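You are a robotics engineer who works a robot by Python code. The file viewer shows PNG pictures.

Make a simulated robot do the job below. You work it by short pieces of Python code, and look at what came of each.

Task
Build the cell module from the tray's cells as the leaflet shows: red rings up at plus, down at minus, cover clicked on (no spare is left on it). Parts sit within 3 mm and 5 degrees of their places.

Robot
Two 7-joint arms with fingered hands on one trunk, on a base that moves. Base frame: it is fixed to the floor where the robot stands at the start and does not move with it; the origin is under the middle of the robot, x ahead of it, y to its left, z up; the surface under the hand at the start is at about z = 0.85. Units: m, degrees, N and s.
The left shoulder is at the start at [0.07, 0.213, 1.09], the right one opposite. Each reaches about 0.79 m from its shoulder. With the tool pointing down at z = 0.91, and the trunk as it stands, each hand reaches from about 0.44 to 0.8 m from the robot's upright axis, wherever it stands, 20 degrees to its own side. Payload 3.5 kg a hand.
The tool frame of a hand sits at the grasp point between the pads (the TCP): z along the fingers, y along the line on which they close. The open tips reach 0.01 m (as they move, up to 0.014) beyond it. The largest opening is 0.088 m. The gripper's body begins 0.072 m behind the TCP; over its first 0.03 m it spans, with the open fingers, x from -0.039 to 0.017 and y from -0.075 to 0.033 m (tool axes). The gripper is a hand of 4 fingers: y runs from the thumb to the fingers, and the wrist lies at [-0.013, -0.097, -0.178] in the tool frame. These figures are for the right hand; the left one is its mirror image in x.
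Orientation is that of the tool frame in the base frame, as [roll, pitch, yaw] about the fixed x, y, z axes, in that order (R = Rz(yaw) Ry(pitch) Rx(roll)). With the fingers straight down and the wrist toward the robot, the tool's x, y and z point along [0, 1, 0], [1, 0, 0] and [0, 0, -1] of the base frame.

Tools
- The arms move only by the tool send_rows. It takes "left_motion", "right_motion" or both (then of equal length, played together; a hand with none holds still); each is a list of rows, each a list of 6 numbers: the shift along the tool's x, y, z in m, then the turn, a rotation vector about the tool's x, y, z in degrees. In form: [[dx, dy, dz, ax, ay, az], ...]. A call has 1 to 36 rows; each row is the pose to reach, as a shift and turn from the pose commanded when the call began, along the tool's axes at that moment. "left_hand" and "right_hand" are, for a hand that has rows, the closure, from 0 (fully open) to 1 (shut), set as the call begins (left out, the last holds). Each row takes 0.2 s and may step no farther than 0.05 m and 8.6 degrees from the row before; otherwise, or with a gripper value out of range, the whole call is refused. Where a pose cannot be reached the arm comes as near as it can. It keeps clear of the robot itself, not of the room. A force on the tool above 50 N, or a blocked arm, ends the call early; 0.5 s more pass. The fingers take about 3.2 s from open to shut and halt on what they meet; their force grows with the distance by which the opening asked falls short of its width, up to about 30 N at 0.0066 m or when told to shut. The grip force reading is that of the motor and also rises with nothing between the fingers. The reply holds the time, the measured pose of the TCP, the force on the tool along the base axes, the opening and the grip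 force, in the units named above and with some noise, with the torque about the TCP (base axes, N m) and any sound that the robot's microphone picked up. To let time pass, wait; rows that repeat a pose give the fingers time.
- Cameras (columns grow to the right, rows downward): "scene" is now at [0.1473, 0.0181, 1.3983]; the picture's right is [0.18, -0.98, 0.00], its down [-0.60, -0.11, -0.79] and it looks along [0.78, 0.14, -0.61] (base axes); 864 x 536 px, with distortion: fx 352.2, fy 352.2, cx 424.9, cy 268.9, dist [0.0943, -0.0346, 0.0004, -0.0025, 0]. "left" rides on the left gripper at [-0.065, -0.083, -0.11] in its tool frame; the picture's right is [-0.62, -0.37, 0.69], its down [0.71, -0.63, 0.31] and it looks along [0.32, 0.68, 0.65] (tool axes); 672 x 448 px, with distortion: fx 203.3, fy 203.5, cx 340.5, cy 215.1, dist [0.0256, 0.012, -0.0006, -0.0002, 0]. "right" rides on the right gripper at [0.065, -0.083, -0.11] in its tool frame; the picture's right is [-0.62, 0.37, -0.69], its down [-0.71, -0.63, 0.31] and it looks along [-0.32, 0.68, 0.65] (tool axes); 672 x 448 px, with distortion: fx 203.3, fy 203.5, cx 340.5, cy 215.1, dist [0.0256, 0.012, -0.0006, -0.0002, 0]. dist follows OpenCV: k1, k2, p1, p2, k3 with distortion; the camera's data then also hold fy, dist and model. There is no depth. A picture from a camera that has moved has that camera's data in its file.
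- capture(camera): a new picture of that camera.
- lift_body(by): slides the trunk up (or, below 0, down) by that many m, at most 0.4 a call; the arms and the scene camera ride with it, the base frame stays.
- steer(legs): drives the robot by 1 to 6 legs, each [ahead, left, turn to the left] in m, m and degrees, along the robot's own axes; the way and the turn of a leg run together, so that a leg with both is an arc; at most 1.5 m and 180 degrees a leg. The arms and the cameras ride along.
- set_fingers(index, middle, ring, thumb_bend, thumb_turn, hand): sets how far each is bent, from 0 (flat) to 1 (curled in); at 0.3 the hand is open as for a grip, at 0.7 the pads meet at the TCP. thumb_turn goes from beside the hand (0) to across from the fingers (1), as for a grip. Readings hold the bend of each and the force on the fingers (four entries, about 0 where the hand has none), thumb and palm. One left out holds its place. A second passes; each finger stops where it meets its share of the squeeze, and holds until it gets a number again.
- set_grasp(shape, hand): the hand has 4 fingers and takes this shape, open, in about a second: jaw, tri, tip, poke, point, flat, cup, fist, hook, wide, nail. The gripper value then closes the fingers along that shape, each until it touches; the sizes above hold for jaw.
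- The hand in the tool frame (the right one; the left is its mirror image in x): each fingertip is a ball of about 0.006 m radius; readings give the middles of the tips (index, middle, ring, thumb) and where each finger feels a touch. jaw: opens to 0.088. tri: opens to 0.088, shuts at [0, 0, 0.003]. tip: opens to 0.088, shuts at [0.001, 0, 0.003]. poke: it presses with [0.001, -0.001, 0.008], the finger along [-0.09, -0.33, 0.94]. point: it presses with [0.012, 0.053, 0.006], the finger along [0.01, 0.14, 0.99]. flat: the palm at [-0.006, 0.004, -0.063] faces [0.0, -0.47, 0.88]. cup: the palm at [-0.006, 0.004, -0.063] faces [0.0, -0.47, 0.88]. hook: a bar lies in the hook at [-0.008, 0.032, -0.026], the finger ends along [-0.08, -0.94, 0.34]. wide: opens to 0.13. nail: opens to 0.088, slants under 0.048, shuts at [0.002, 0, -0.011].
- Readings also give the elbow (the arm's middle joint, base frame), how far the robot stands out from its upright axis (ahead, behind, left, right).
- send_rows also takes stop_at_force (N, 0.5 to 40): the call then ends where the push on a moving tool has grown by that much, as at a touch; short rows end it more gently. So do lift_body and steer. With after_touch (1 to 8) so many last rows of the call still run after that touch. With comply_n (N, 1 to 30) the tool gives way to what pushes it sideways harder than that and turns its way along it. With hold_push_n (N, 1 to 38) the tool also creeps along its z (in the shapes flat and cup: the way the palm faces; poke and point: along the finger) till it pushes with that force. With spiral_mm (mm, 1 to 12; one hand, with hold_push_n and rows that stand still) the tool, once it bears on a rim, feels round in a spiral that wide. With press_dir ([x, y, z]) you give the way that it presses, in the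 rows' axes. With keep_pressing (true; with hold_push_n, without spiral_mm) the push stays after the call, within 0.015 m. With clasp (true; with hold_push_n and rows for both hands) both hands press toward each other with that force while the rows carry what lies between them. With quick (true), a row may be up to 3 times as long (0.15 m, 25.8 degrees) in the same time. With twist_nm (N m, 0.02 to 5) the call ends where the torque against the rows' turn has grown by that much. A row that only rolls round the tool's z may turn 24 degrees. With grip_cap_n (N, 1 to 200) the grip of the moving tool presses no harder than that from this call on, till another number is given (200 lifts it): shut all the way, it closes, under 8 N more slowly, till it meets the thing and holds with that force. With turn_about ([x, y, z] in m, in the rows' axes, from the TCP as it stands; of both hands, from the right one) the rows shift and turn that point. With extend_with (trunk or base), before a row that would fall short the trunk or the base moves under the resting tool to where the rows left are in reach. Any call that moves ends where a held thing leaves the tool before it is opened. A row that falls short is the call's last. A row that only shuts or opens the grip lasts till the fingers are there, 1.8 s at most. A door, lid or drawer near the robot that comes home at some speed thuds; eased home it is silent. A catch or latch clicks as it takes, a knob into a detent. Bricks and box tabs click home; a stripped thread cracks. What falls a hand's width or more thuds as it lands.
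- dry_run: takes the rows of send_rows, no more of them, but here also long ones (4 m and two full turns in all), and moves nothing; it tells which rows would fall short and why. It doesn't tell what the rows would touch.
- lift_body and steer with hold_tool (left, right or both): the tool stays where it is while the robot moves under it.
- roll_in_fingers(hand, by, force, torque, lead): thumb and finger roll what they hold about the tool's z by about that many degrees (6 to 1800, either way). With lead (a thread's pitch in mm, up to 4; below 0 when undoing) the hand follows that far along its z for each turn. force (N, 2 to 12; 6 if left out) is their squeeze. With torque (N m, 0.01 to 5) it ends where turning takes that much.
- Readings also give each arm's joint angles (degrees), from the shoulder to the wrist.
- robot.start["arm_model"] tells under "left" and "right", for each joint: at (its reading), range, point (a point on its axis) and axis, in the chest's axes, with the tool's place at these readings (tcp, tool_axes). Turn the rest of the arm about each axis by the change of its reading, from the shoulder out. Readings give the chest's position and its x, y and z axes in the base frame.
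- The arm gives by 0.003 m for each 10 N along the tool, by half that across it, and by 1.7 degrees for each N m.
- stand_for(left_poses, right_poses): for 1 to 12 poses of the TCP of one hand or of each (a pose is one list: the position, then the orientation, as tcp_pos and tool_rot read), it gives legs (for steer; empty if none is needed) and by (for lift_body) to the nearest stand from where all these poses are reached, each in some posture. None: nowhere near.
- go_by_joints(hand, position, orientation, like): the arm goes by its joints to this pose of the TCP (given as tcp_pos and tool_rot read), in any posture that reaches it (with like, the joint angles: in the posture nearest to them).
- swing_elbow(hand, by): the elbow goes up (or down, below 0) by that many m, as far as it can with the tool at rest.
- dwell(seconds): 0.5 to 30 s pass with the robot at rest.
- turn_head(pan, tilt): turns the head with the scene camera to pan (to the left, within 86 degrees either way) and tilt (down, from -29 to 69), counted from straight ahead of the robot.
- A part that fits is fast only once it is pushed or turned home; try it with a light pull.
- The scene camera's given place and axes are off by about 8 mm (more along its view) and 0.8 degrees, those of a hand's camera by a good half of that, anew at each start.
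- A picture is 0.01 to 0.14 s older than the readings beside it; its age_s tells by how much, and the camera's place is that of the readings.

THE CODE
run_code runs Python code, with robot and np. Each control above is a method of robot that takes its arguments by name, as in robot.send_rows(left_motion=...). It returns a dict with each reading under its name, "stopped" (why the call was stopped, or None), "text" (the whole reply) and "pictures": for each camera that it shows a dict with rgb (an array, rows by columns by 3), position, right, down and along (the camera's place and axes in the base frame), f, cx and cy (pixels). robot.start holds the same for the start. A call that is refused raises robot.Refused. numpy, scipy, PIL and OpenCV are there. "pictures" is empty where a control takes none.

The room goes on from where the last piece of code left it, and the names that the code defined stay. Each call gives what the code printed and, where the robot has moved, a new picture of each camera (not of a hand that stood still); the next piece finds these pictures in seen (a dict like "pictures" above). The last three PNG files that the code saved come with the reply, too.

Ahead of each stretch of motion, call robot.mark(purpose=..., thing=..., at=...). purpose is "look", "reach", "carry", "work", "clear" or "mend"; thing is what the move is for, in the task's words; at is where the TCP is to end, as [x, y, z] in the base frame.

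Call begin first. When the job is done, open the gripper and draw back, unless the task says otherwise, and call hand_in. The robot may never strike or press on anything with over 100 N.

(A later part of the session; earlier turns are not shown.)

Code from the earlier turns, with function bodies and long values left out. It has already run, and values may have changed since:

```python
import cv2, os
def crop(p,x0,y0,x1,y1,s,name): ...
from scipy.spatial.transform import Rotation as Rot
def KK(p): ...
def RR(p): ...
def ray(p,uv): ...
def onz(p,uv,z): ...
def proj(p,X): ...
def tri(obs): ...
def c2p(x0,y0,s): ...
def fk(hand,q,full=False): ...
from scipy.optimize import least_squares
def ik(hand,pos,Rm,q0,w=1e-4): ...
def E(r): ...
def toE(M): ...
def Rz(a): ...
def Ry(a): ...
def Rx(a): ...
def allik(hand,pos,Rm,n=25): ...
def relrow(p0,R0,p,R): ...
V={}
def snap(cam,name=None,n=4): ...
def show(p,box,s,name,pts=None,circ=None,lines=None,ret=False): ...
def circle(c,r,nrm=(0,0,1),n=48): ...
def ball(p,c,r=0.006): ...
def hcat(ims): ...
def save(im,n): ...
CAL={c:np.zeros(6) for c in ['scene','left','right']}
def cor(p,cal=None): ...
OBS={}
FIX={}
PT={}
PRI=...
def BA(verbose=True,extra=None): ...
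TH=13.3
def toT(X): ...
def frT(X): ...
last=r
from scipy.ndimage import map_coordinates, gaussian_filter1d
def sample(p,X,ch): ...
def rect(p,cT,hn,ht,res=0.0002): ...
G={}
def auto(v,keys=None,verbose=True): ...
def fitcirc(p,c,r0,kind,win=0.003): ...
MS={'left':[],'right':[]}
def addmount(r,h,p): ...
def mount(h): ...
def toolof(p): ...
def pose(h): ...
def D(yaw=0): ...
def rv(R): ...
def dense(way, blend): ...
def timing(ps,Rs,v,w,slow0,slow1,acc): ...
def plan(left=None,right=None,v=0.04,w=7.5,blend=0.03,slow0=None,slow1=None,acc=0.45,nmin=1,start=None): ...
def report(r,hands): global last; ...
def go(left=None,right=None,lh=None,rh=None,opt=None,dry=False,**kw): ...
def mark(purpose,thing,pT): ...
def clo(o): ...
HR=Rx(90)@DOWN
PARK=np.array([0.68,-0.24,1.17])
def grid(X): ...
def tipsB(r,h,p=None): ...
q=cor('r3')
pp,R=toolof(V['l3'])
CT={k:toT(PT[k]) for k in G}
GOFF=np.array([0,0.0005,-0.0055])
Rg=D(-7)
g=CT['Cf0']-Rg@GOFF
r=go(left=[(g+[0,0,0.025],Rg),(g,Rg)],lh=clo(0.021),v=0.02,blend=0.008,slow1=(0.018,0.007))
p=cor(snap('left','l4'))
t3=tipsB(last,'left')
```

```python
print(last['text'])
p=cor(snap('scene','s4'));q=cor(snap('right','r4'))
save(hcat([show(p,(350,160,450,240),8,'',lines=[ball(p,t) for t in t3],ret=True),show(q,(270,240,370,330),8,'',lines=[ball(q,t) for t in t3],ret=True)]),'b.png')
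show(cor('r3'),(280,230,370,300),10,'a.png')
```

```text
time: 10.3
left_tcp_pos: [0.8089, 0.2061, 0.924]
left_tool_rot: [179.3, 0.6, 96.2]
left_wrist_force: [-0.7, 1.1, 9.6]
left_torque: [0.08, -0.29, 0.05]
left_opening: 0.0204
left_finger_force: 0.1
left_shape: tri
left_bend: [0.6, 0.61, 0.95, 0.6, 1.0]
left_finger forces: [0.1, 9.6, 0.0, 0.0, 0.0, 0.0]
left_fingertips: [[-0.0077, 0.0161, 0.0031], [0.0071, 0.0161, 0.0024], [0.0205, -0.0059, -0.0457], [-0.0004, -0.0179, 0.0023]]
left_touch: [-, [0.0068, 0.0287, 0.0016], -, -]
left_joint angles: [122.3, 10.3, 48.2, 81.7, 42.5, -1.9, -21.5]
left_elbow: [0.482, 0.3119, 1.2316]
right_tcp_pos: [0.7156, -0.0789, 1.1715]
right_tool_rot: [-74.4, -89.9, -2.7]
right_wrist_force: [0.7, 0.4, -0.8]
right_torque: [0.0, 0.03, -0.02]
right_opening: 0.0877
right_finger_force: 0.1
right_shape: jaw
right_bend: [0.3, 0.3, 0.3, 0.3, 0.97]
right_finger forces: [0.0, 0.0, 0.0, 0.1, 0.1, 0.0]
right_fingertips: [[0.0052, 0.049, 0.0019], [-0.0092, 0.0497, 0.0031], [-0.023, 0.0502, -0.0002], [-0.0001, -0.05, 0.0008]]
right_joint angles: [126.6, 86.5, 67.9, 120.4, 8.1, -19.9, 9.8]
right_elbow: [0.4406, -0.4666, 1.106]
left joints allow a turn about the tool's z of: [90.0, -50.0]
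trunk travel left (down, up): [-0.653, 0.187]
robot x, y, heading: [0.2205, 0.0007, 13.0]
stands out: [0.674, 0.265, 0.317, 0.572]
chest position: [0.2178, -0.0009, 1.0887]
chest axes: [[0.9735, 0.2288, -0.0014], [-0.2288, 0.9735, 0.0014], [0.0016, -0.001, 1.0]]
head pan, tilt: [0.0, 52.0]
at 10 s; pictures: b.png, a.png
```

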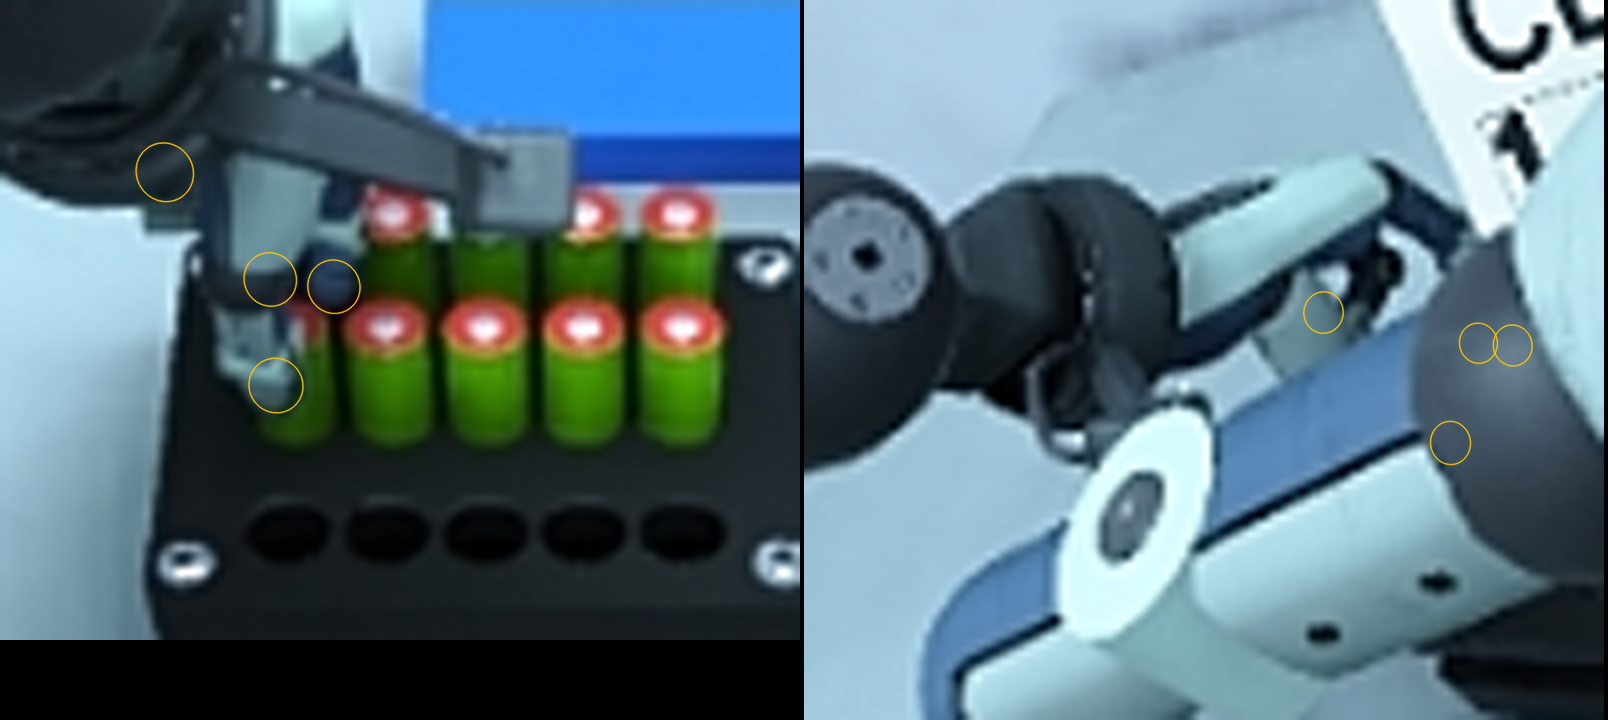

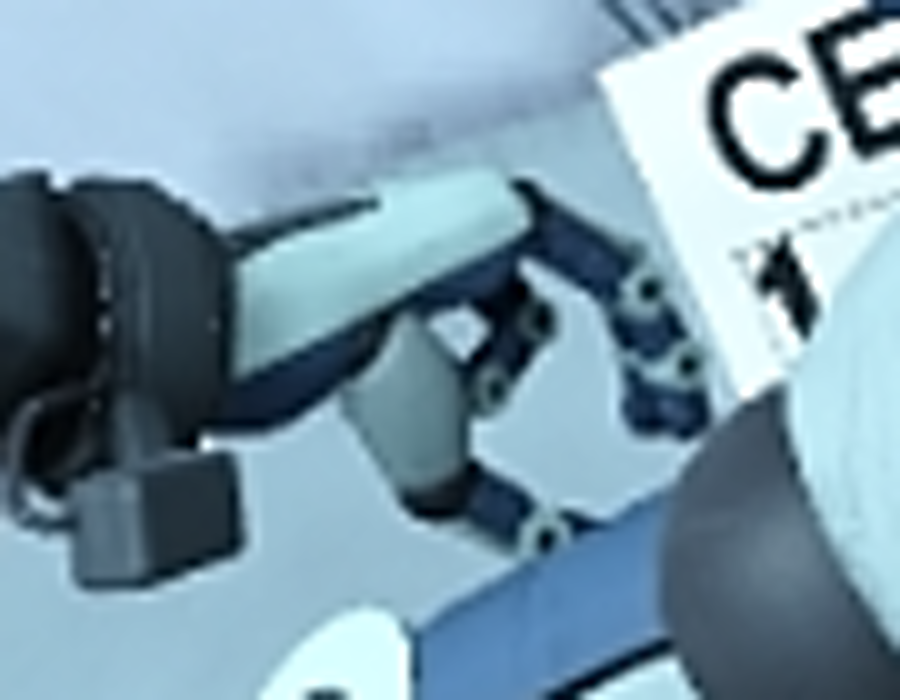

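```python
def report(r,hands):
    global last; last=r
    ex=[l for l in r['text'].split('\n') if not l.startswith(('left_','right_','trunk','robot x','stands','chest','head','left joints allow','right joints allow'))]
    print(' | '.join(ex),'stopped:',r['stopped'])
    for h in hands:
        pc=snap(h,n=1); addmount(r,h,pc); p,R=toolof(pc)
        print(' ',h,'p',p,'z',np.round(R[:,2],3),'y',np.round(R[:,1],3),'F',np.round(toT(r[h+'_wrist_force']),1),'open',r[h+'_opening'],'ff',r[h+'_finger forces'],'q',np.round(r[h+'_joint angles']))
        if h+'_touch' in r: print('    touch',r[h+'_touch'],'tips',r[h+'_fingertips'])
GOFF=np.array([0,0.0002,-0.0035])
Rg2=D(13); g2=CT['Cf0']-Rg2@GOFF
mark('mend','first cell in the tray',g2)
r=go(left=[(g+[0,0,0.008],D(-3)),(g2+[0,0,0.006],Rg2)],start={'left':(g,Rg)},v=0.01,blend=0.003)
mark('reach','first cell in the tray',g2)
r=go(left=[(g2,Rg2)],v=0.004,opt=dict(stop_at_force=3))
print(g2)
p=cor(snap('left','l5'));t3=tipsB(last,'left')
show(p,(290,130,490,310),6,'a.png',lines=[ball(p,t) for t in t3]+[circle(PT[k],.009) for k in G if k[0]=='C'])
```

```text
time: 11.6 stopped: None
  left p [0.8336 0.0138 0.9235] z [-0.004 -0.004 -1.   ] y [ 0.975  0.222 -0.004] F [-0.3  0.5  0.1] open 0.0214 ff [0.1, 0.0, 0.1, 0.0, 0.0, 0.1] q [122.   2.  50.  76.  56.  -3.  -3.]
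time: 12.9 stopped: None
  left p [0.8366 0.0137 0.9187] z [-0.001 -0.001 -1.   ] y [ 0.974  0.225 -0.001] F [-1.1 -0.   0.9] open 0.0209 ff [1.5, 0.0, 0.0, 0.1, 0.0, 0.0] q [121.   2.  49.  75.  56.  -2.  -3.]
    touch [[-0.0077, 0.0279, -0.0039], None, None, None] tips [[-0.0077, 0.0161, 0.0031], [0.0071, 0.0161, 0.0024], [0.0205, -0.0059, -0.0457], [-0.0004, -0.0179, 0.0023]]
[0.8353 0.0143 0.9183]
at 13 s; pictures: scene, left, a.png
```

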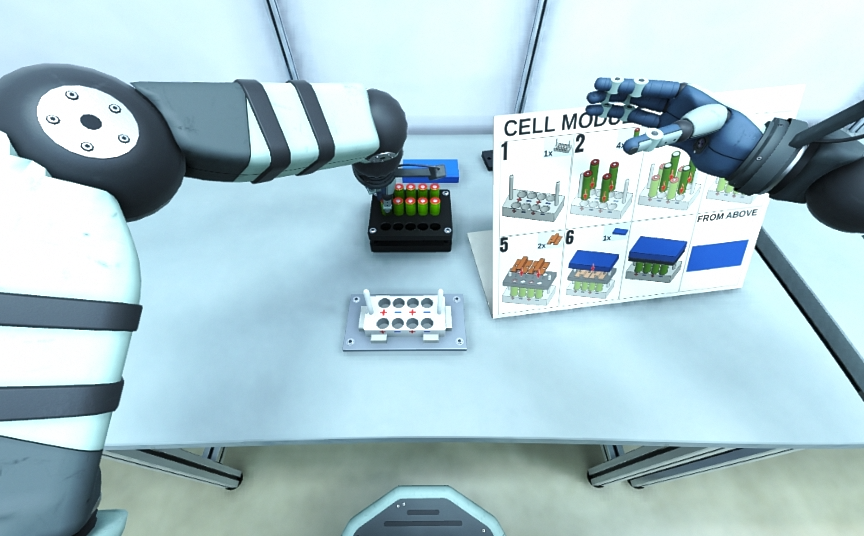

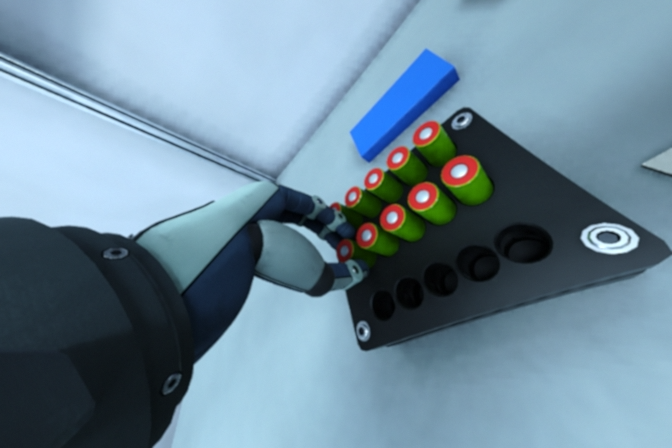

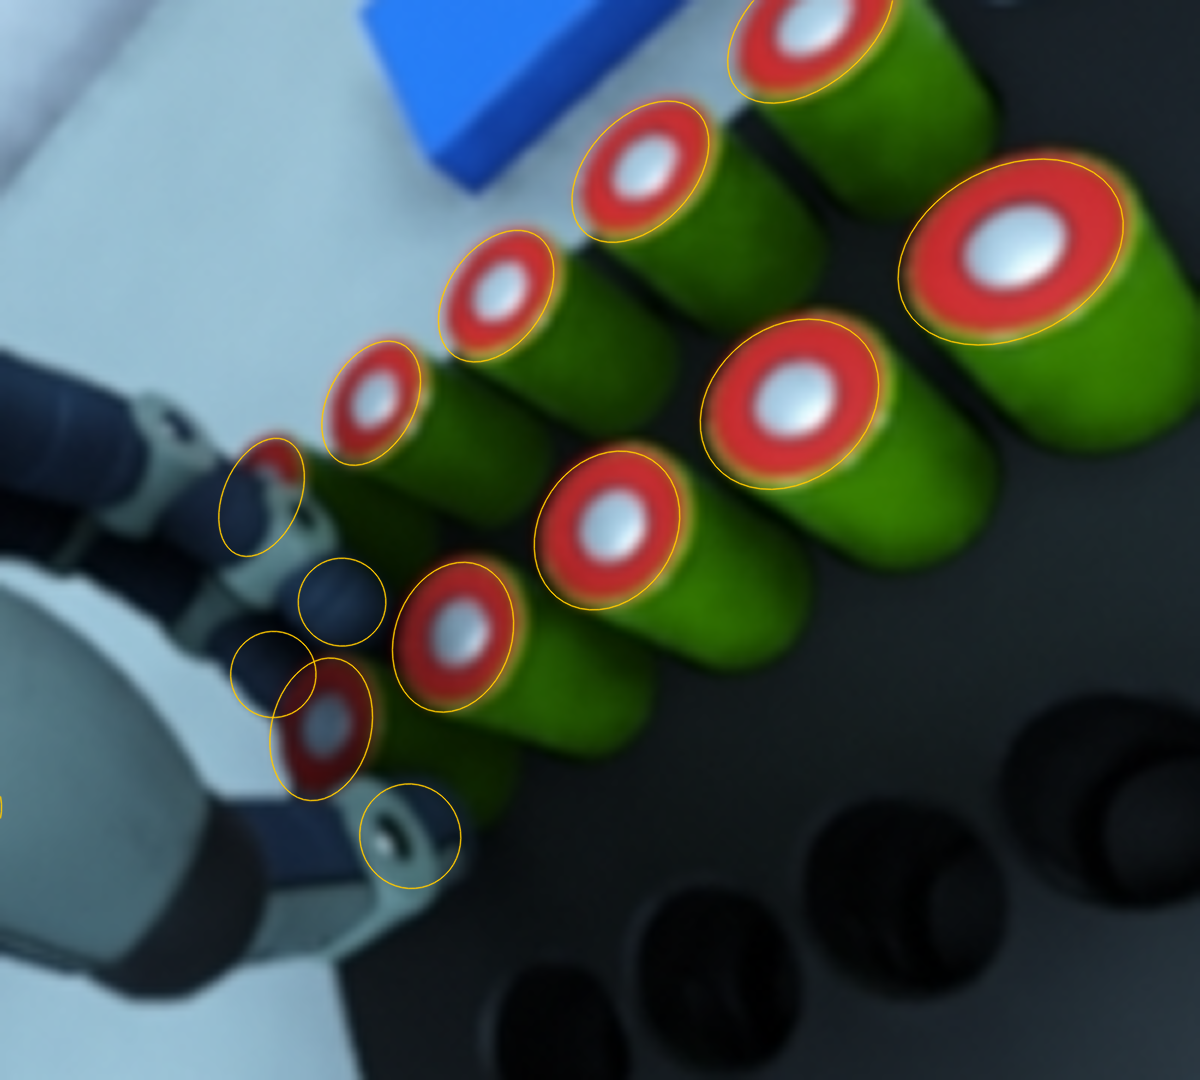

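```python
ks=[k for k in G if k[0]=='C' and k not in('Cb0',)]
for v in ['l4','l5']: auto(v,ks)
BA(False,grid)
CT={k:toT(PT[k]) for k in G}
for k in ['Cf0','Cb3','Hf0','Hb3']: print(k,CT[k])
g2=CT['Cf0']-Rg2@GOFF
print(g2,pose('left')[0])
```

```text
l4 Cf0 [-1.1 -0.9] r9.0 e0.61 X; Cf1 [-1.1 -0.7] r9.0 e0.16; Cb1 [-1.3 -0.6] r8.9 e0.61 X; Cf2 [-1.1 -0.7] r8.9 e0.11; Cb2 [-1.4 -0.6] r8.8 e0.57 X; Cf3 [-1.1 -0.6] r8.9 e0.09; Cb3 [-1.  -0.5] r9.1 e0.43; Cf4 [-1.1 -0.4] r8.8 e0.10; Cb4 [-0.9 -0.3] r9.0 e0.41
l5 Cf0 [ 0.  -1.4] r8.6 e0.24; Cf1 [-0. -1.] r8.9 e0.12; Cb1 [-0.2 -1.1] r8.7 e0.27; Cf2 [-0. -1.] r8.9 e0.07; Cb2 [-0.2 -1. ] r8.7 e0.19; Cf3 [ 0.  -0.9] r8.8 e0.05; Cb3 [-0.2 -0.9] r8.7 e0.15; Cf4 [ 0.  -0.9] r8.8 e0.06; Cb4 [-0.2 -0.8] r8.7 e0.11
scene [ 2.5  3.3 12.5] [-1.24  0.27  0.25] sd [0.5 0.6 0.4] [0.05 0.04 0.03]
left [ 3.1  1.7 -6. ] [ 0.19 -0.53  0.43] sd [0.4 0.3 0.4] [0.06 0.04 0.06]
right [-2.1 -0.8  6.1] [-0.75  0.35 -0.15] sd [0.6 0.4 0.3] [0.06 0.09 0.05]
l0 25 med 0.26 []
l3 9 med 0.21 []
l4 6 med 0.67 []
l5 9 med 0.09 []
r0 26 med 0.14 []
r2 15 med 0.11 []
r3 6 med 0.10 []
s0 29 med 0.24 []
s1 8 med 0.09 []
s2 17 med 0.22 []
s3 10 med 0.08 []
Cf0 [0.8371 0.0148 0.9194]
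Cb3 [ 0.8757 -0.0535  0.9194]
Hf0 [0.608  0.0081 0.8808]
Hb3 [ 0.6436 -0.0594  0.8807]
[0.8369 0.0148 0.9159] [0.8366 0.0137 0.9187]
at 13 s; pictures: none, as the robot has not moved
```

```python
VE={}
def cor(p,cal=None,ve=None):
    if isinstance(p,str):
        if ve is None: ve=VE.get(p)
        p=V[p]
    c=(cal or CAL)[p['cam']]; R0=RR(p); R=R0@Rot.from_rotvec(c[3:]).as_matrix(); pos=np.array(p['position'])+R0@c[:3]
    if ve is not None: pos=pos+ve[:3]; R=Rot.from_rotvec(ve[3:]).as_matrix()@R
    q=dict(p); q['position']=pos; q['right'],q['down'],q['along']=R.T; return q
VPRI={'scene':np.r_[[.0003]*3,[np.radians(.06)]*3],'left':np.r_[[.0006]*3,[np.radians(.15)]*3]};VPRI['right']=VPRI['left']
def BA(verbose=True,extra=None):
    from collections import Counter
    cnt=Counter(k for v,k in OBS); names=sorted(k for k in cnt if k not in FIX and cnt[k]>1)
    for k in names:
        if k not in PT: PT[k]=tri([(cor(v),OBS[v,kk][0]) for v,kk in OBS if kk==k])[0]
    idx={k:i for i,k in enumerate(names+list(FIX))}; F=np.array(list(FIX.values())).reshape(-1,3)
    Dd={}
    for v in sorted(set(v for v,k in OBS)):
        ks=[k for vv,k in OBS if vv==v and k in idx]
        if ks: Dd[v]=(ks,[idx[k] for k in ks],np.array([OBS[v,k][0] for k in ks]),np.array([OBS[v,k][1] for k in ks])[:,None])
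    vs=[v for v in Dd if not v.endswith('T')]; cams=list(CAL); n3=3*len(names)
    def fun(x,raw=False):
        cal={c:x[6*i:6*i+6] for i,c in enumerate(cams)}; X=np.r_[x[18:18+n3].reshape(-1,3),F]; ve=dict(zip(vs,x[18+n3:].reshape(-1,6)))
        r={v:(proj(cor(V[v],cal,ve.get(v)),X[d[1]])-d[2]) for v,d in Dd.items()}
        if raw: return r
        return np.concatenate([(r[v]/Dd[v][3]).ravel() for v in Dd]+[cal[c]/PRI[c] for c in cams]+[ve[v]/VPRI[V[v]['cam']] for v in vs]+([extra({k:X[idx[k]] for k in idx})] if extra else []))
    x0=np.concatenate([CAL[c] for c in cams]+[PT[k] for k in names]+[VE.get(v,np.zeros(6)) for v in vs])
    r=least_squares(fun,x0,x_scale=1e-3,loss='soft_l1',f_scale=2.,max_nfev=15)
    sd=np.sqrt(np.diag(np.linalg.inv(r.jac.T@r.jac)))
    for i,c in enumerate(cams):
        CAL[c]=r.x[6*i:6*i+6]; print(c,np.round(CAL[c][:3]*1e3,1),np.round(np.degrees(CAL[c][3:]),2),'sd',np.round(sd[6*i:6*i+3]*1e3,1),np.round(np.degrees(sd[6*i+3:6*i+6]),2))
    for i,k in enumerate(names):
        PT[k]=r.x[18+3*i:21+3*i]
        if verbose: print(k,'T',toT(PT[k]),np.round(sd[18+3*i:21+3*i]*1e3,1))
    VE.update(dict(zip(vs,r.x[18+n3:].reshape(-1,6))))
    rr=fun(r.x,True)
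    for v in Dd:
        e=np.linalg.norm(rr[v],axis=1); print(v,len(e),'med %.2f'%np.median(e),*((np.round(toT(VE[v][:3])*1e3,1),np.round(np.degrees(toT(VE[v][3:])),2)) if v in VE else ()),[(k,np.round(z,1).tolist()) for k,z,ee,s in zip(Dd[v][0],rr[v],e,Dd[v][3]) if ee>3*s])
V['l0T']=V['l0'];V['r0T']=V['r0'];V['l3T']=V['l3']
for (v,k) in list(OBS):
    if v in('l0','r0') and k in FIX: OBS[v+'T',k]=OBS.pop((v,k))
pp,R=toolof(V['l3'])
for i,(t,uv) in enumerate([([-0.0071,0.0181,0.0034],(335,593)),([0.0067,0.0192,0.0029],(271,657))]):
    FIX['t3l%d'%i]=frT(pp+R@t); OBS['l3T','t3l%d'%i]=(np.array(c2p(290,130,6)(*uv)),0.4)
def grid(X):
    H=np.array([X[k] for k in G if k[0]=='H' and k in X]); C=np.array([X[k] for k in G if k[0]=='C' and k in X])
    return np.r_[(H[:,2]-H[:,2].mean())/1e-4,(C[:,2]-C[:,2].mean())/1e-4,(C[:,2].mean()-0.9222)/0.0007]
BA(False,grid)
CT={k:toT(PT[k]) for k in G}; CT['Cb0']=2*CT['Cb1']-CT['Cb2']; PT['Cb0']=frT(CT['Cb0'])
for k in ['Cf0','Cb3','Hf0','Hb3']: print(k,CT[k])
def truetool(v):
    p=V[v]; ve=VE.get(v,np.zeros(6)); a,b=mount(p['cam']); R=Rot.from_rotvec(ve[3:]).as_matrix()@RR(p)@b.T
    return toT(p['position']+ve[:3]-R@a),Rz(-TH)@R
print(CT['Cf0']-Rg2@GOFF,truetool('l5')[0])
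print(np.array([a for a,b in MS['left']]))
```

```text
scene [ 2.8  3.8 13.3] [-1.19  0.27  0.13] sd [1.1 1.  0.9] [0.11 0.12 0.11]
left [ 2.7  2.  -6.8] [ 0.25 -0.45  0.45] sd [0.6 0.6 0.9] [0.17 0.18 0.15]
right [-1.8  0.6  7.4] [-0.63  0.21 -0.09] sd [0.7 0.6 1.1] [0.13 0.16 0.13]
l0 22 med 0.18 [-0.1 -0.  -0. ] [ 0.03 -0.08  0.02] []
l0T 3 med 0.79 []
l3 9 med 0.05 [-0.  -0.2 -0.2] [-0.03 -0.01 -0.02] []
l3T 2 med 0.23 []
l4 6 med 0.10 [0.4 0.1 0.3] [ 0.03 -0.05 -0.04] []
l5 9 med 0.04 [-0.3  0.2  0.3] [ 0.07 -0.    0.02] []
r0 23 med 0.09 [ 0.2 -0.   0.2] [-0.02 -0.03 -0.01] []
r0T 3 med 0.59 []
r2 15 med 0.06 [ 0.  -0.  -0.1] [ 0.04  0.02 -0.01] []
r3 6 med 0.06 [-0.1 -0.1 -0.3] [-0.16  0.07 -0.02] []
s0 29 med 0.13 [-0.  0. -0.] [-0.    0.02  0.01] []
s1 8 med 0.09 [ 0. -0.  0.] [-0.01 -0.03 -0.02] []
s2 17 med 0.08 [-0.  0.  0.] [ 0.  0. -0.] []
s3 10 med 0.05 [-0.  0. -0.] [0.01 0.01 0.01] []
Cf0 [0.8353 0.0139 0.9219]
Cb3 [ 0.8734 -0.0535  0.9219]
Hf0 [0.608  0.0078 0.8807]
Hb3 [ 0.6437 -0.0597  0.8807]
[0.8351 0.0139 0.9184] [0.8363 0.0141 0.9191]
[[-0.0647 -0.0825 -0.1116]
 [-0.0634 -0.0844 -0.1104]
 [-0.0644 -0.0835 -0.1099]
 [-0.0662 -0.0822 -0.1093]
 [-0.0635 -0.0825 -0.1105]
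 [-0.0663 -0.0823 -0.1098]]
at 13 s; pictures: none, as the robot has not moved
```

```python
def rel(h,dp,dR=None):
    p,R=pose(h); return (p+np.array(dp),R if dR is None else dR@R)
mark('reach','first cell in the tray',g2)
r=go(left=[rel('left',[-0.0011,-0.0002,-0.0008])],lh=1,nmin=4,opt=dict(grip_cap_n=15))
print(r['left_finger_force'])
```

```text
time: 14.8 stopped: None
  left p [0.8347 0.0132 0.9171] z [-0.004 -0.002 -1.   ] y [ 0.974  0.229 -0.004] F [0.7 0.5 0.4] open 0.0134 ff [5.8, 5.6, 0.0, 0.0, 11.4, 0.1] q [121.   2.  49.  75.  56.  -2.  -2.]
    touch [[-0.0045, 0.0092, 0.0031], [0.0048, 0.0076, 0.0032], None, [-0.0008, -0.0099, 0.0014]] tips [[-0.0075, 0.0111, 0.003], [0.0086, 0.0111, 0.002], [0.021, -0.0049, -0.0526], [0.0006, -0.0132, 0.0023]]
13.1
at 15 s; pictures: scene, left
```

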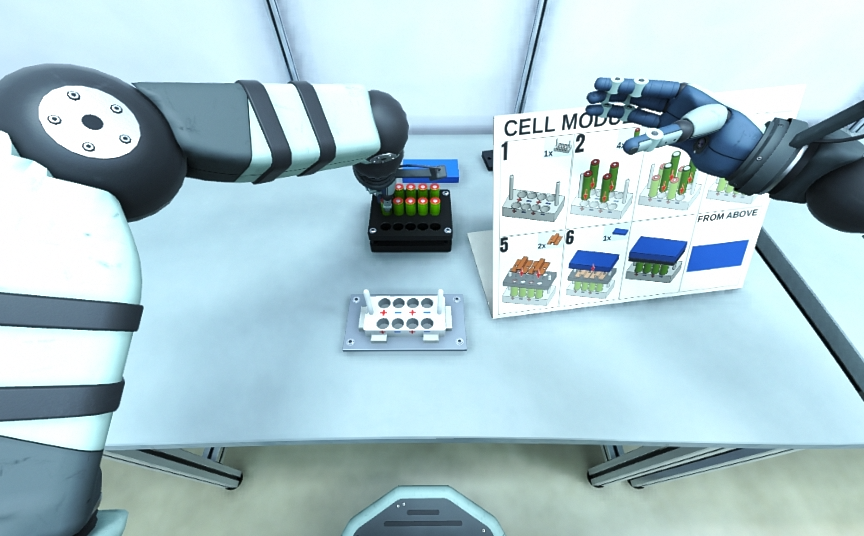

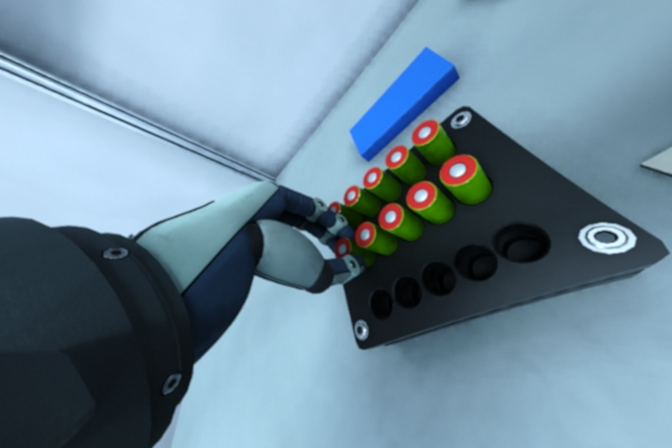

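```python
p0,R0=pose('left'); Ri=D(-7); a=CT['Hf0']+[0,0,0.060+0.008]
mark('carry','first cell to a plus place',a)
r=go(left=[(p0+[0,0,0.068],R0),(a+[0,-0.002,0.03],Ri),(a,Ri)],blend=[0.022,0.022],v=0.035,slow0=(0.04,0.015),slow1=(0.015,0.01))
for c in ['scene','left','right']: snap(c,c[0]+'6')
def cyl(p,a,b,r=0.00915):
    a=frT(a);b=frT(b);ax=(b-a)/np.linalg.norm(b-a);s=np.cross(ax,a-p['position']);s/=np.linalg.norm(s)
    u=np.linspace(0,1,8)[:,None]
    return [circle(a,r,ax),circle(b,r,ax),a+(b-a)*u+s*r,a+(b-a)*u-s*r]
def around(p,XT,half,s,lines=None):
    uv=proj(p,frT(XT))[0]; return show(p,(uv[0]-half,uv[1]-half,uv[0]+half,uv[1]+half),s,'',lines=lines,ret=True)
pp,R=toolof(V['l6']); top=pp+R@[0,0,-0.005]; bot=pp+R@[0,0,0.060]
ims=[]
for v,half,s in [('l6',50,7),('s6',35,8),('r6',35,8)]:
    p=cor(v); ims.append(around(p,(top+bot)/2,half,s,cyl(p,top,bot)+[circle(PT[k],.0095) for k in G if k[0]=='H']))
save(hcat(ims),'a.png')
```

```text
time: 17.8 stopped: None
  left p [0.6081 0.0092 0.9502] z [ 0.006  0.003 -1.   ] y [ 0.992 -0.128  0.005] F [-0.5  0.5 -0.4] open 0.0111 ff [6.8, 7.7, 0.0, 0.1, 13.4, 0.1] q [141.  18.  64. 137.  62.   8.  19.]
    touch [[-0.0058, 0.0074, 0.0025], [0.0035, 0.0079, 0.0045], None, [0.0002, -0.0088, 0.0021]] tips [[-0.008, 0.0107, 0.0028], [0.008, 0.0112, 0.0022], [0.0211, -0.0043, -0.0554], [0.001, -0.0132, 0.0017]]
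at 18 s; pictures: scene, left, a.png
```

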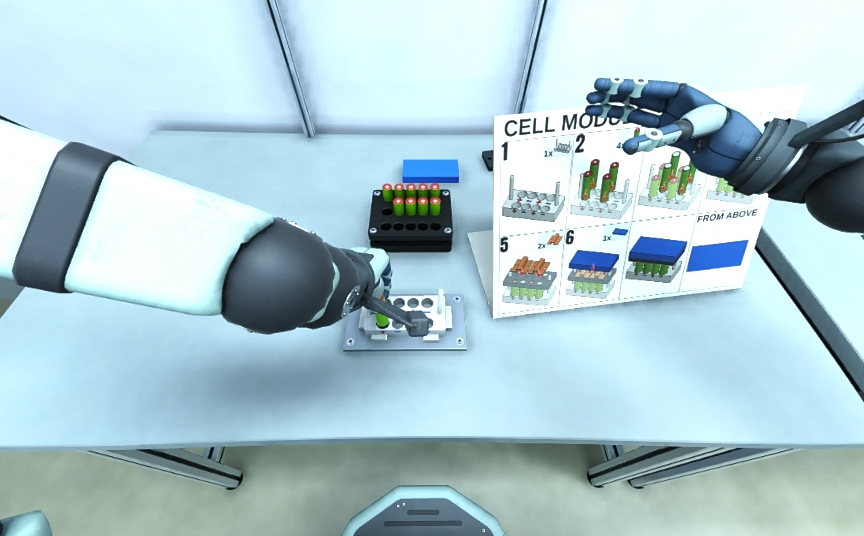

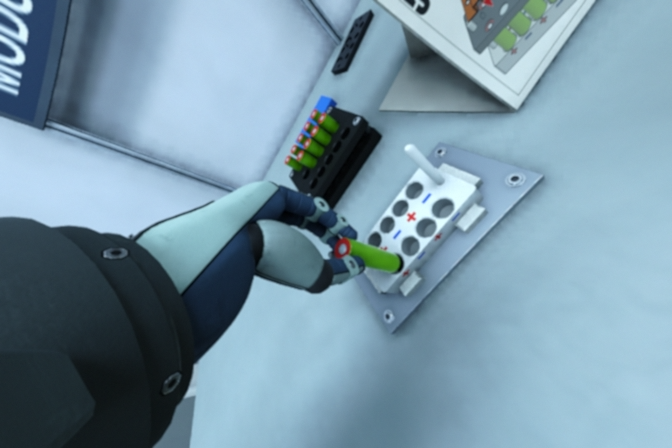

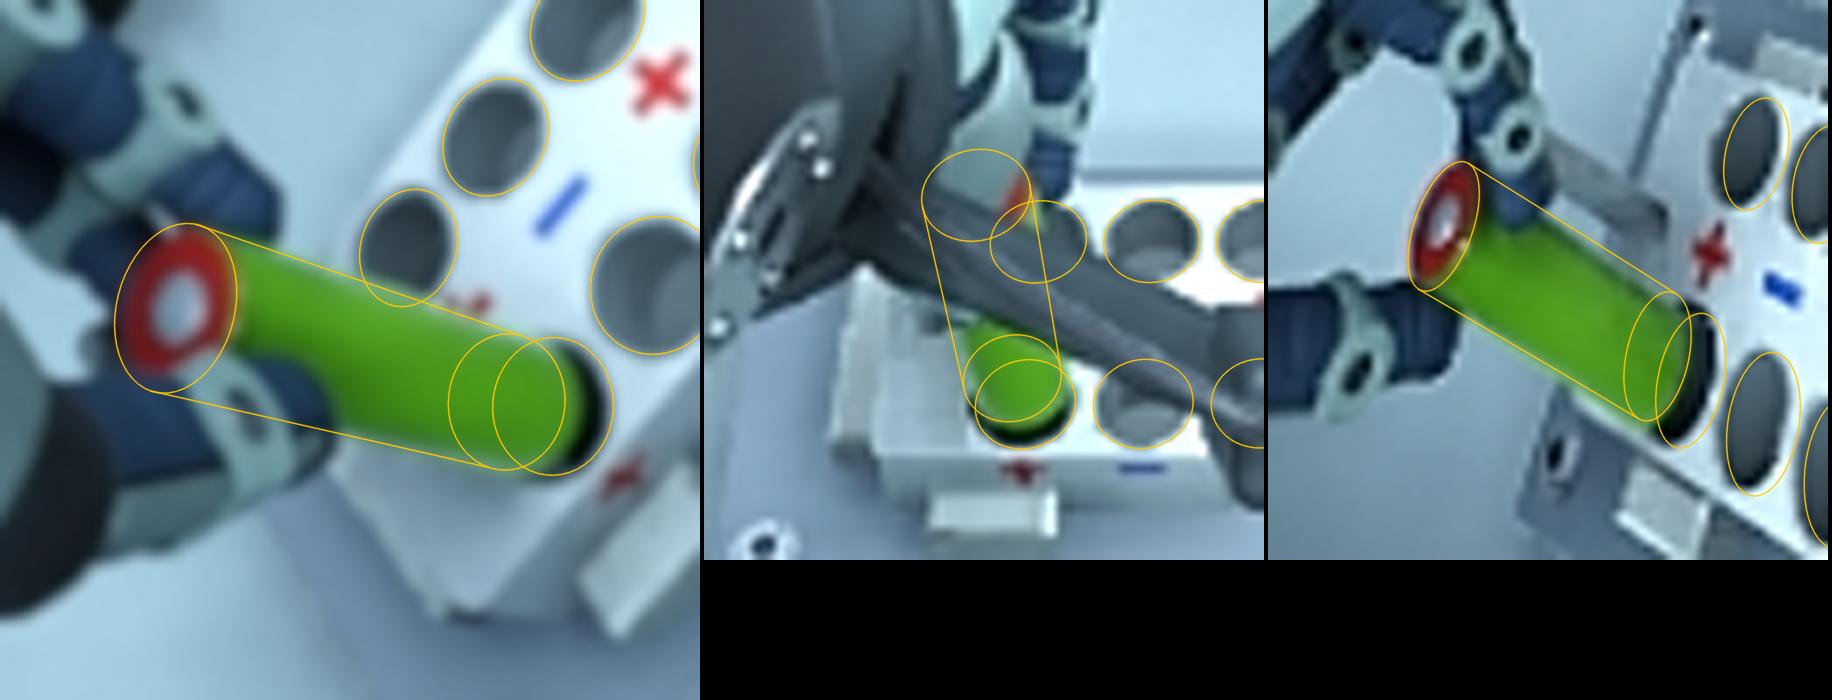

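```python
FREE=set(k for k in G if k[0]=='H'); INTRAY=set(k for k in G if k[0]=='C')-{'Cf0'}
def localize(v,keys,verbose=True):
    for it in range(2):
        auto(v,keys,False); ks=[k for k in keys if (v,k) in OBS]
        if not ks: print(v,'no features'); return
        X=np.array([PT[k] for k in ks]);U=np.array([OBS[v,k][0] for k in ks])
        f=least_squares(lambda x:np.r_[((proj(cor(V[v],None,x),X)-U)/0.15).ravel(),x/VPRI[V[v]['cam']]],np.zeros(6),x_scale=1e-3,loss='soft_l1')
        VE[v]=f.x
    if verbose: print(v,len(ks),'res %.2f'%(np.abs(f.fun[:-6]).mean()*.15),np.round(toT(f.x[:3])*1e3,1),np.round(np.degrees(toT(f.x[3:])),2))
def contour(p,a,b,r,urange=(.2,1.),arcs='b'):
    a=frT(a);b=frT(b);ax=(b-a)/np.linalg.norm(b-a); w=p['position']-a; w-=ax*(w@ax); dist=np.linalg.norm(w); w/=dist; s=np.cross(ax,w)
    c=r/dist; sn=np.sqrt(1-c*c); u=np.linspace(*urange,14)[:,None]; X=[];Tg=[];O=[]
    for sg in (1,-1):
        n=w*c+sg*s*sn; X.append(a+(b-a)*u+n*r); Tg.append(np.tile(ax,(14,1))); O.append(np.tile(n,(14,1)))
    t=np.radians(np.linspace(-65,65,14))[:,None]
    for e in arcs:
        X.append((b if e=='b' else a)+r*(w*np.cos(t)+s*np.sin(t))); Tg.append(-w*np.sin(t)+s*np.cos(t)); O.append(np.tile(ax if e=='b' else -ax,(14,1)))
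    return np.vstack(X),np.vstack(Tg),np.vstack(O)
def isgreen(c): return (c[...,1]>1.25*c[...,0])&(c[...,1]>1.5*c[...,2])&(c[...,1]>25)
def edges(p,X,Tg,O,win,test):
    uv=proj(p,X); tg=proj(p,X+Tg*1e-4)-uv; n=np.c_[-tg[:,1],tg[:,0]]; n/=np.linalg.norm(n,axis=1)[:,None]
    n*=np.sign(((proj(p,X+O*1e-4)-uv)*n).sum(1))[:,None]
    s=np.arange(-win-2.5,win+2.51,.25); Q=(uv[:,None,:]+n[:,None,:]*s[None,:,None]).astype(np.float32)
    I=cv2.remap(p['rgb'].astype(np.float32),Q[...,0],Q[...,1],cv2.INTER_CUBIC)
    g=np.linalg.norm(gaussian_filter1d(I,2,axis=1,order=1),axis=2); E_=np.zeros(len(uv)); ok=np.zeros(len(uv),bool)
    for i in range(len(uv)):
        js=np.arange(10,len(s)-10); js=js[(g[i,js]>=g[i,js-1])&(g[i,js]>=g[i,js+1])&test(I[i,js-9],I[i,js+9])]
        if len(js)==0: continue
        j=js[np.argmax(g[i,js])]; w=np.clip(g[i,j-5:j+6]-.6*g[i,j],0,None); E_[i]=(w*s[j-5:j+6]).sum()/w.sum(); ok[i]=g[i,j]>2
    return uv+n*E_[:,None],n,ok
def fitcell(views,a,b,L=None,urange=(.2,.95),arcs='b',sa=0.0007,sb=0.004):
    a0=np.array(a);b0=np.array(b);ps=[cor(v) for v in views]; x=np.r_[a0,b0,[0.]*len(ps)]
    for win in (5,3,1.5):
        Ed=[edges(p,*contour(p,x[:3],x[3:6],.009,urange,arcs),win,lambda i,o:isgreen(i)&~isgreen(o)) for p in ps]
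        def fun(x):
            r=[(((proj(p,contour(p,x[:3],x[3:6],.009,urange,arcs)[0])-e)*n).sum(1)[ok]+x[6+i]*1e3)/.3 for i,(p,(e,n,ok)) in enumerate(zip(ps,Ed))]
            r=np.concatenate(r); r=np.sign(r)*np.sqrt(np.log1p(r*r))
            return np.r_[r,(x[:3]-a0)/sa,(x[3:6]-b0)/sb,x[6:]*1e3/.2,[(np.linalg.norm(x[:3]-x[3:6])-L)/1e-4] if L else []]
        x=least_squares(fun,x,x_scale=1e-3).x
    print('fit n',[int(e[2].sum()) for e in Ed],'a',x[:3],'b',x[3:6],'len %.1f'%(1e3*np.linalg.norm(x[:3]-x[3:6])),'grow',np.round(x[6:]*1e3,2))
    return x[:3],x[3:6]
def showcell(views,a,b,name='a.png'):
    ims=[]
    for v in views:
        p=cor(v); half=int(np.clip(0.042*p['f']/((frT((a+b)/2)-p['position'])@p['along']),25,70))
        ims.append(around(p,(a+b)/2,half,int(300/half),cyl(p,a,b,.009)+[circle(PT[k],.0095) for k in G if k[0]=='H']))
    save(hcat(ims),name)
for v in ['l6','s6','r6']: localize(v,sorted(FREE-{'Hf0'}))
a_,b_=fitcell(['l6','s6','r6'],top,bot-[0,0,.003],arcs='ab',sa=0.002)
pp,R=truetool('l6'); print(pp,R.T@(a_-pp),R.T@(b_-pp),CT['Hf0'])
showcell(['l6','s6','r6'],a_,b_)
```

```text
l6 6 res 0.09 [ 0.6 -0.2 -0.6] [-0.04  0.05 -0.05]
s6 3 res 0.04 [-0.  0. -0.] [0.01 0.01 0.01]
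r6 5 res 0.04 [ 0.  -0.2 -0.2] [-0.22  0.04 -0.09]
fit n [43, 25, 48] a [0.6091 0.0093 0.9543] b [0.6071 0.0075 0.8884] len 65.9 grow [-0.3  -0.12 -0.28]
[0.6087 0.0089 0.9495] [ 0.0005  0.0004 -0.0048] [-0.0018 -0.0017  0.0611] [0.608  0.0078 0.8807]
at 18 s; pictures: a.png
```

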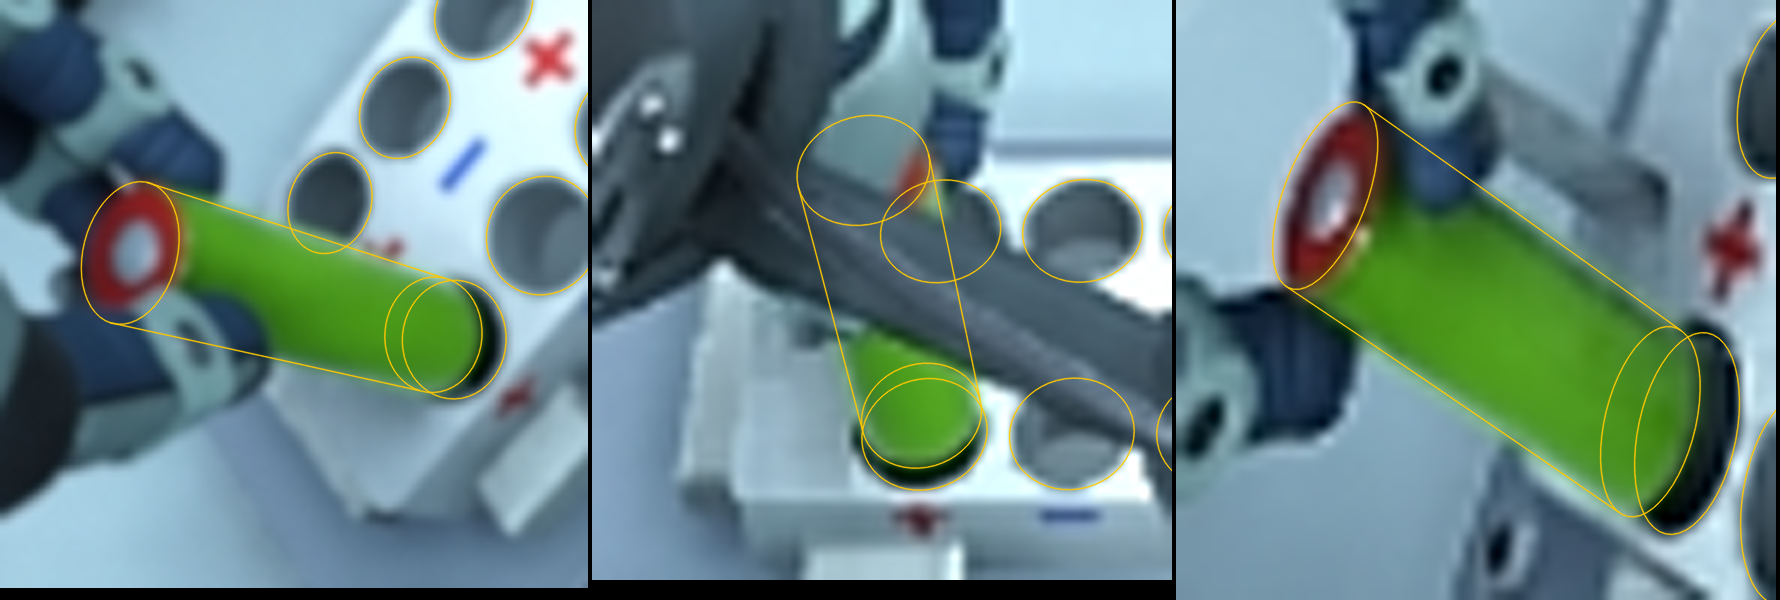

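```python
def align(u,v):
    u=np.array(u,float)/np.linalg.norm(u);v=np.array(v,float)/np.linalg.norm(v);c=np.cross(u,v);s=np.linalg.norm(c)
    return Rot.from_rotvec(c/s*np.arctan2(s,u@v)).as_matrix() if s>1e-9 else np.eye(3)
dR=align(a_-b_,[0,0,1]); Rn=dR@R; off=dR@(pp-b_); H=CT['Hf0']
mark('carry','first cell to a plus place',H+off+[0,0,-0.018])
r=go(left=[(H+off+[0,0,0.004],Rn),(H+off+[0,0,-0.022],Rn)],start={'left':(pp,R)},v=0.003,w=1.5,blend=0.001,opt=dict(stop_at_force=4))
print('bottom z',pose('left')[0][2]-off[2])
for c in ['scene','left','right']: snap(c,c[0]+'7')
pp,R=toolof(V['l7'])
showcell(['l7','s7','r7'],pp-off+[0,0,.065],pp-off)
```

```text
time: 21.2 | stopped in row 13 (left hand): the force on the tool changed by as much as was asked; the commanded pose now lies on the row's line, as far along as the tool got stopped: stopped in row 13 (left hand): the force on the tool changed by as much as was asked; the commanded pose now lies on the row's line, as far along as the tool got
  left p [0.6074 0.0089 0.921 ] z [ 0.036  0.031 -0.999] y [ 0.991 -0.126  0.032] F [0.2 0.9 1.6] open 0.0119 ff [7.2, 6.5, 0.0, 0.0, 13.7, 0.0] q [138.  12.  62. 139.  63.  15.  24.]
    touch [[-0.0074, 0.0077, 0.0033], [0.0034, 0.0075, 0.0042], None, [-0.0006, -0.0086, 0.0016]] tips [[-0.008, 0.0107, 0.0028], [0.0068, 0.0101, 0.0028], [0.0211, -0.0043, -0.0554], [-0.0006, -0.0128, 0.0027]]
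bottom z 0.8598708598600461
at 21 s; pictures: scene, left, a.png
```

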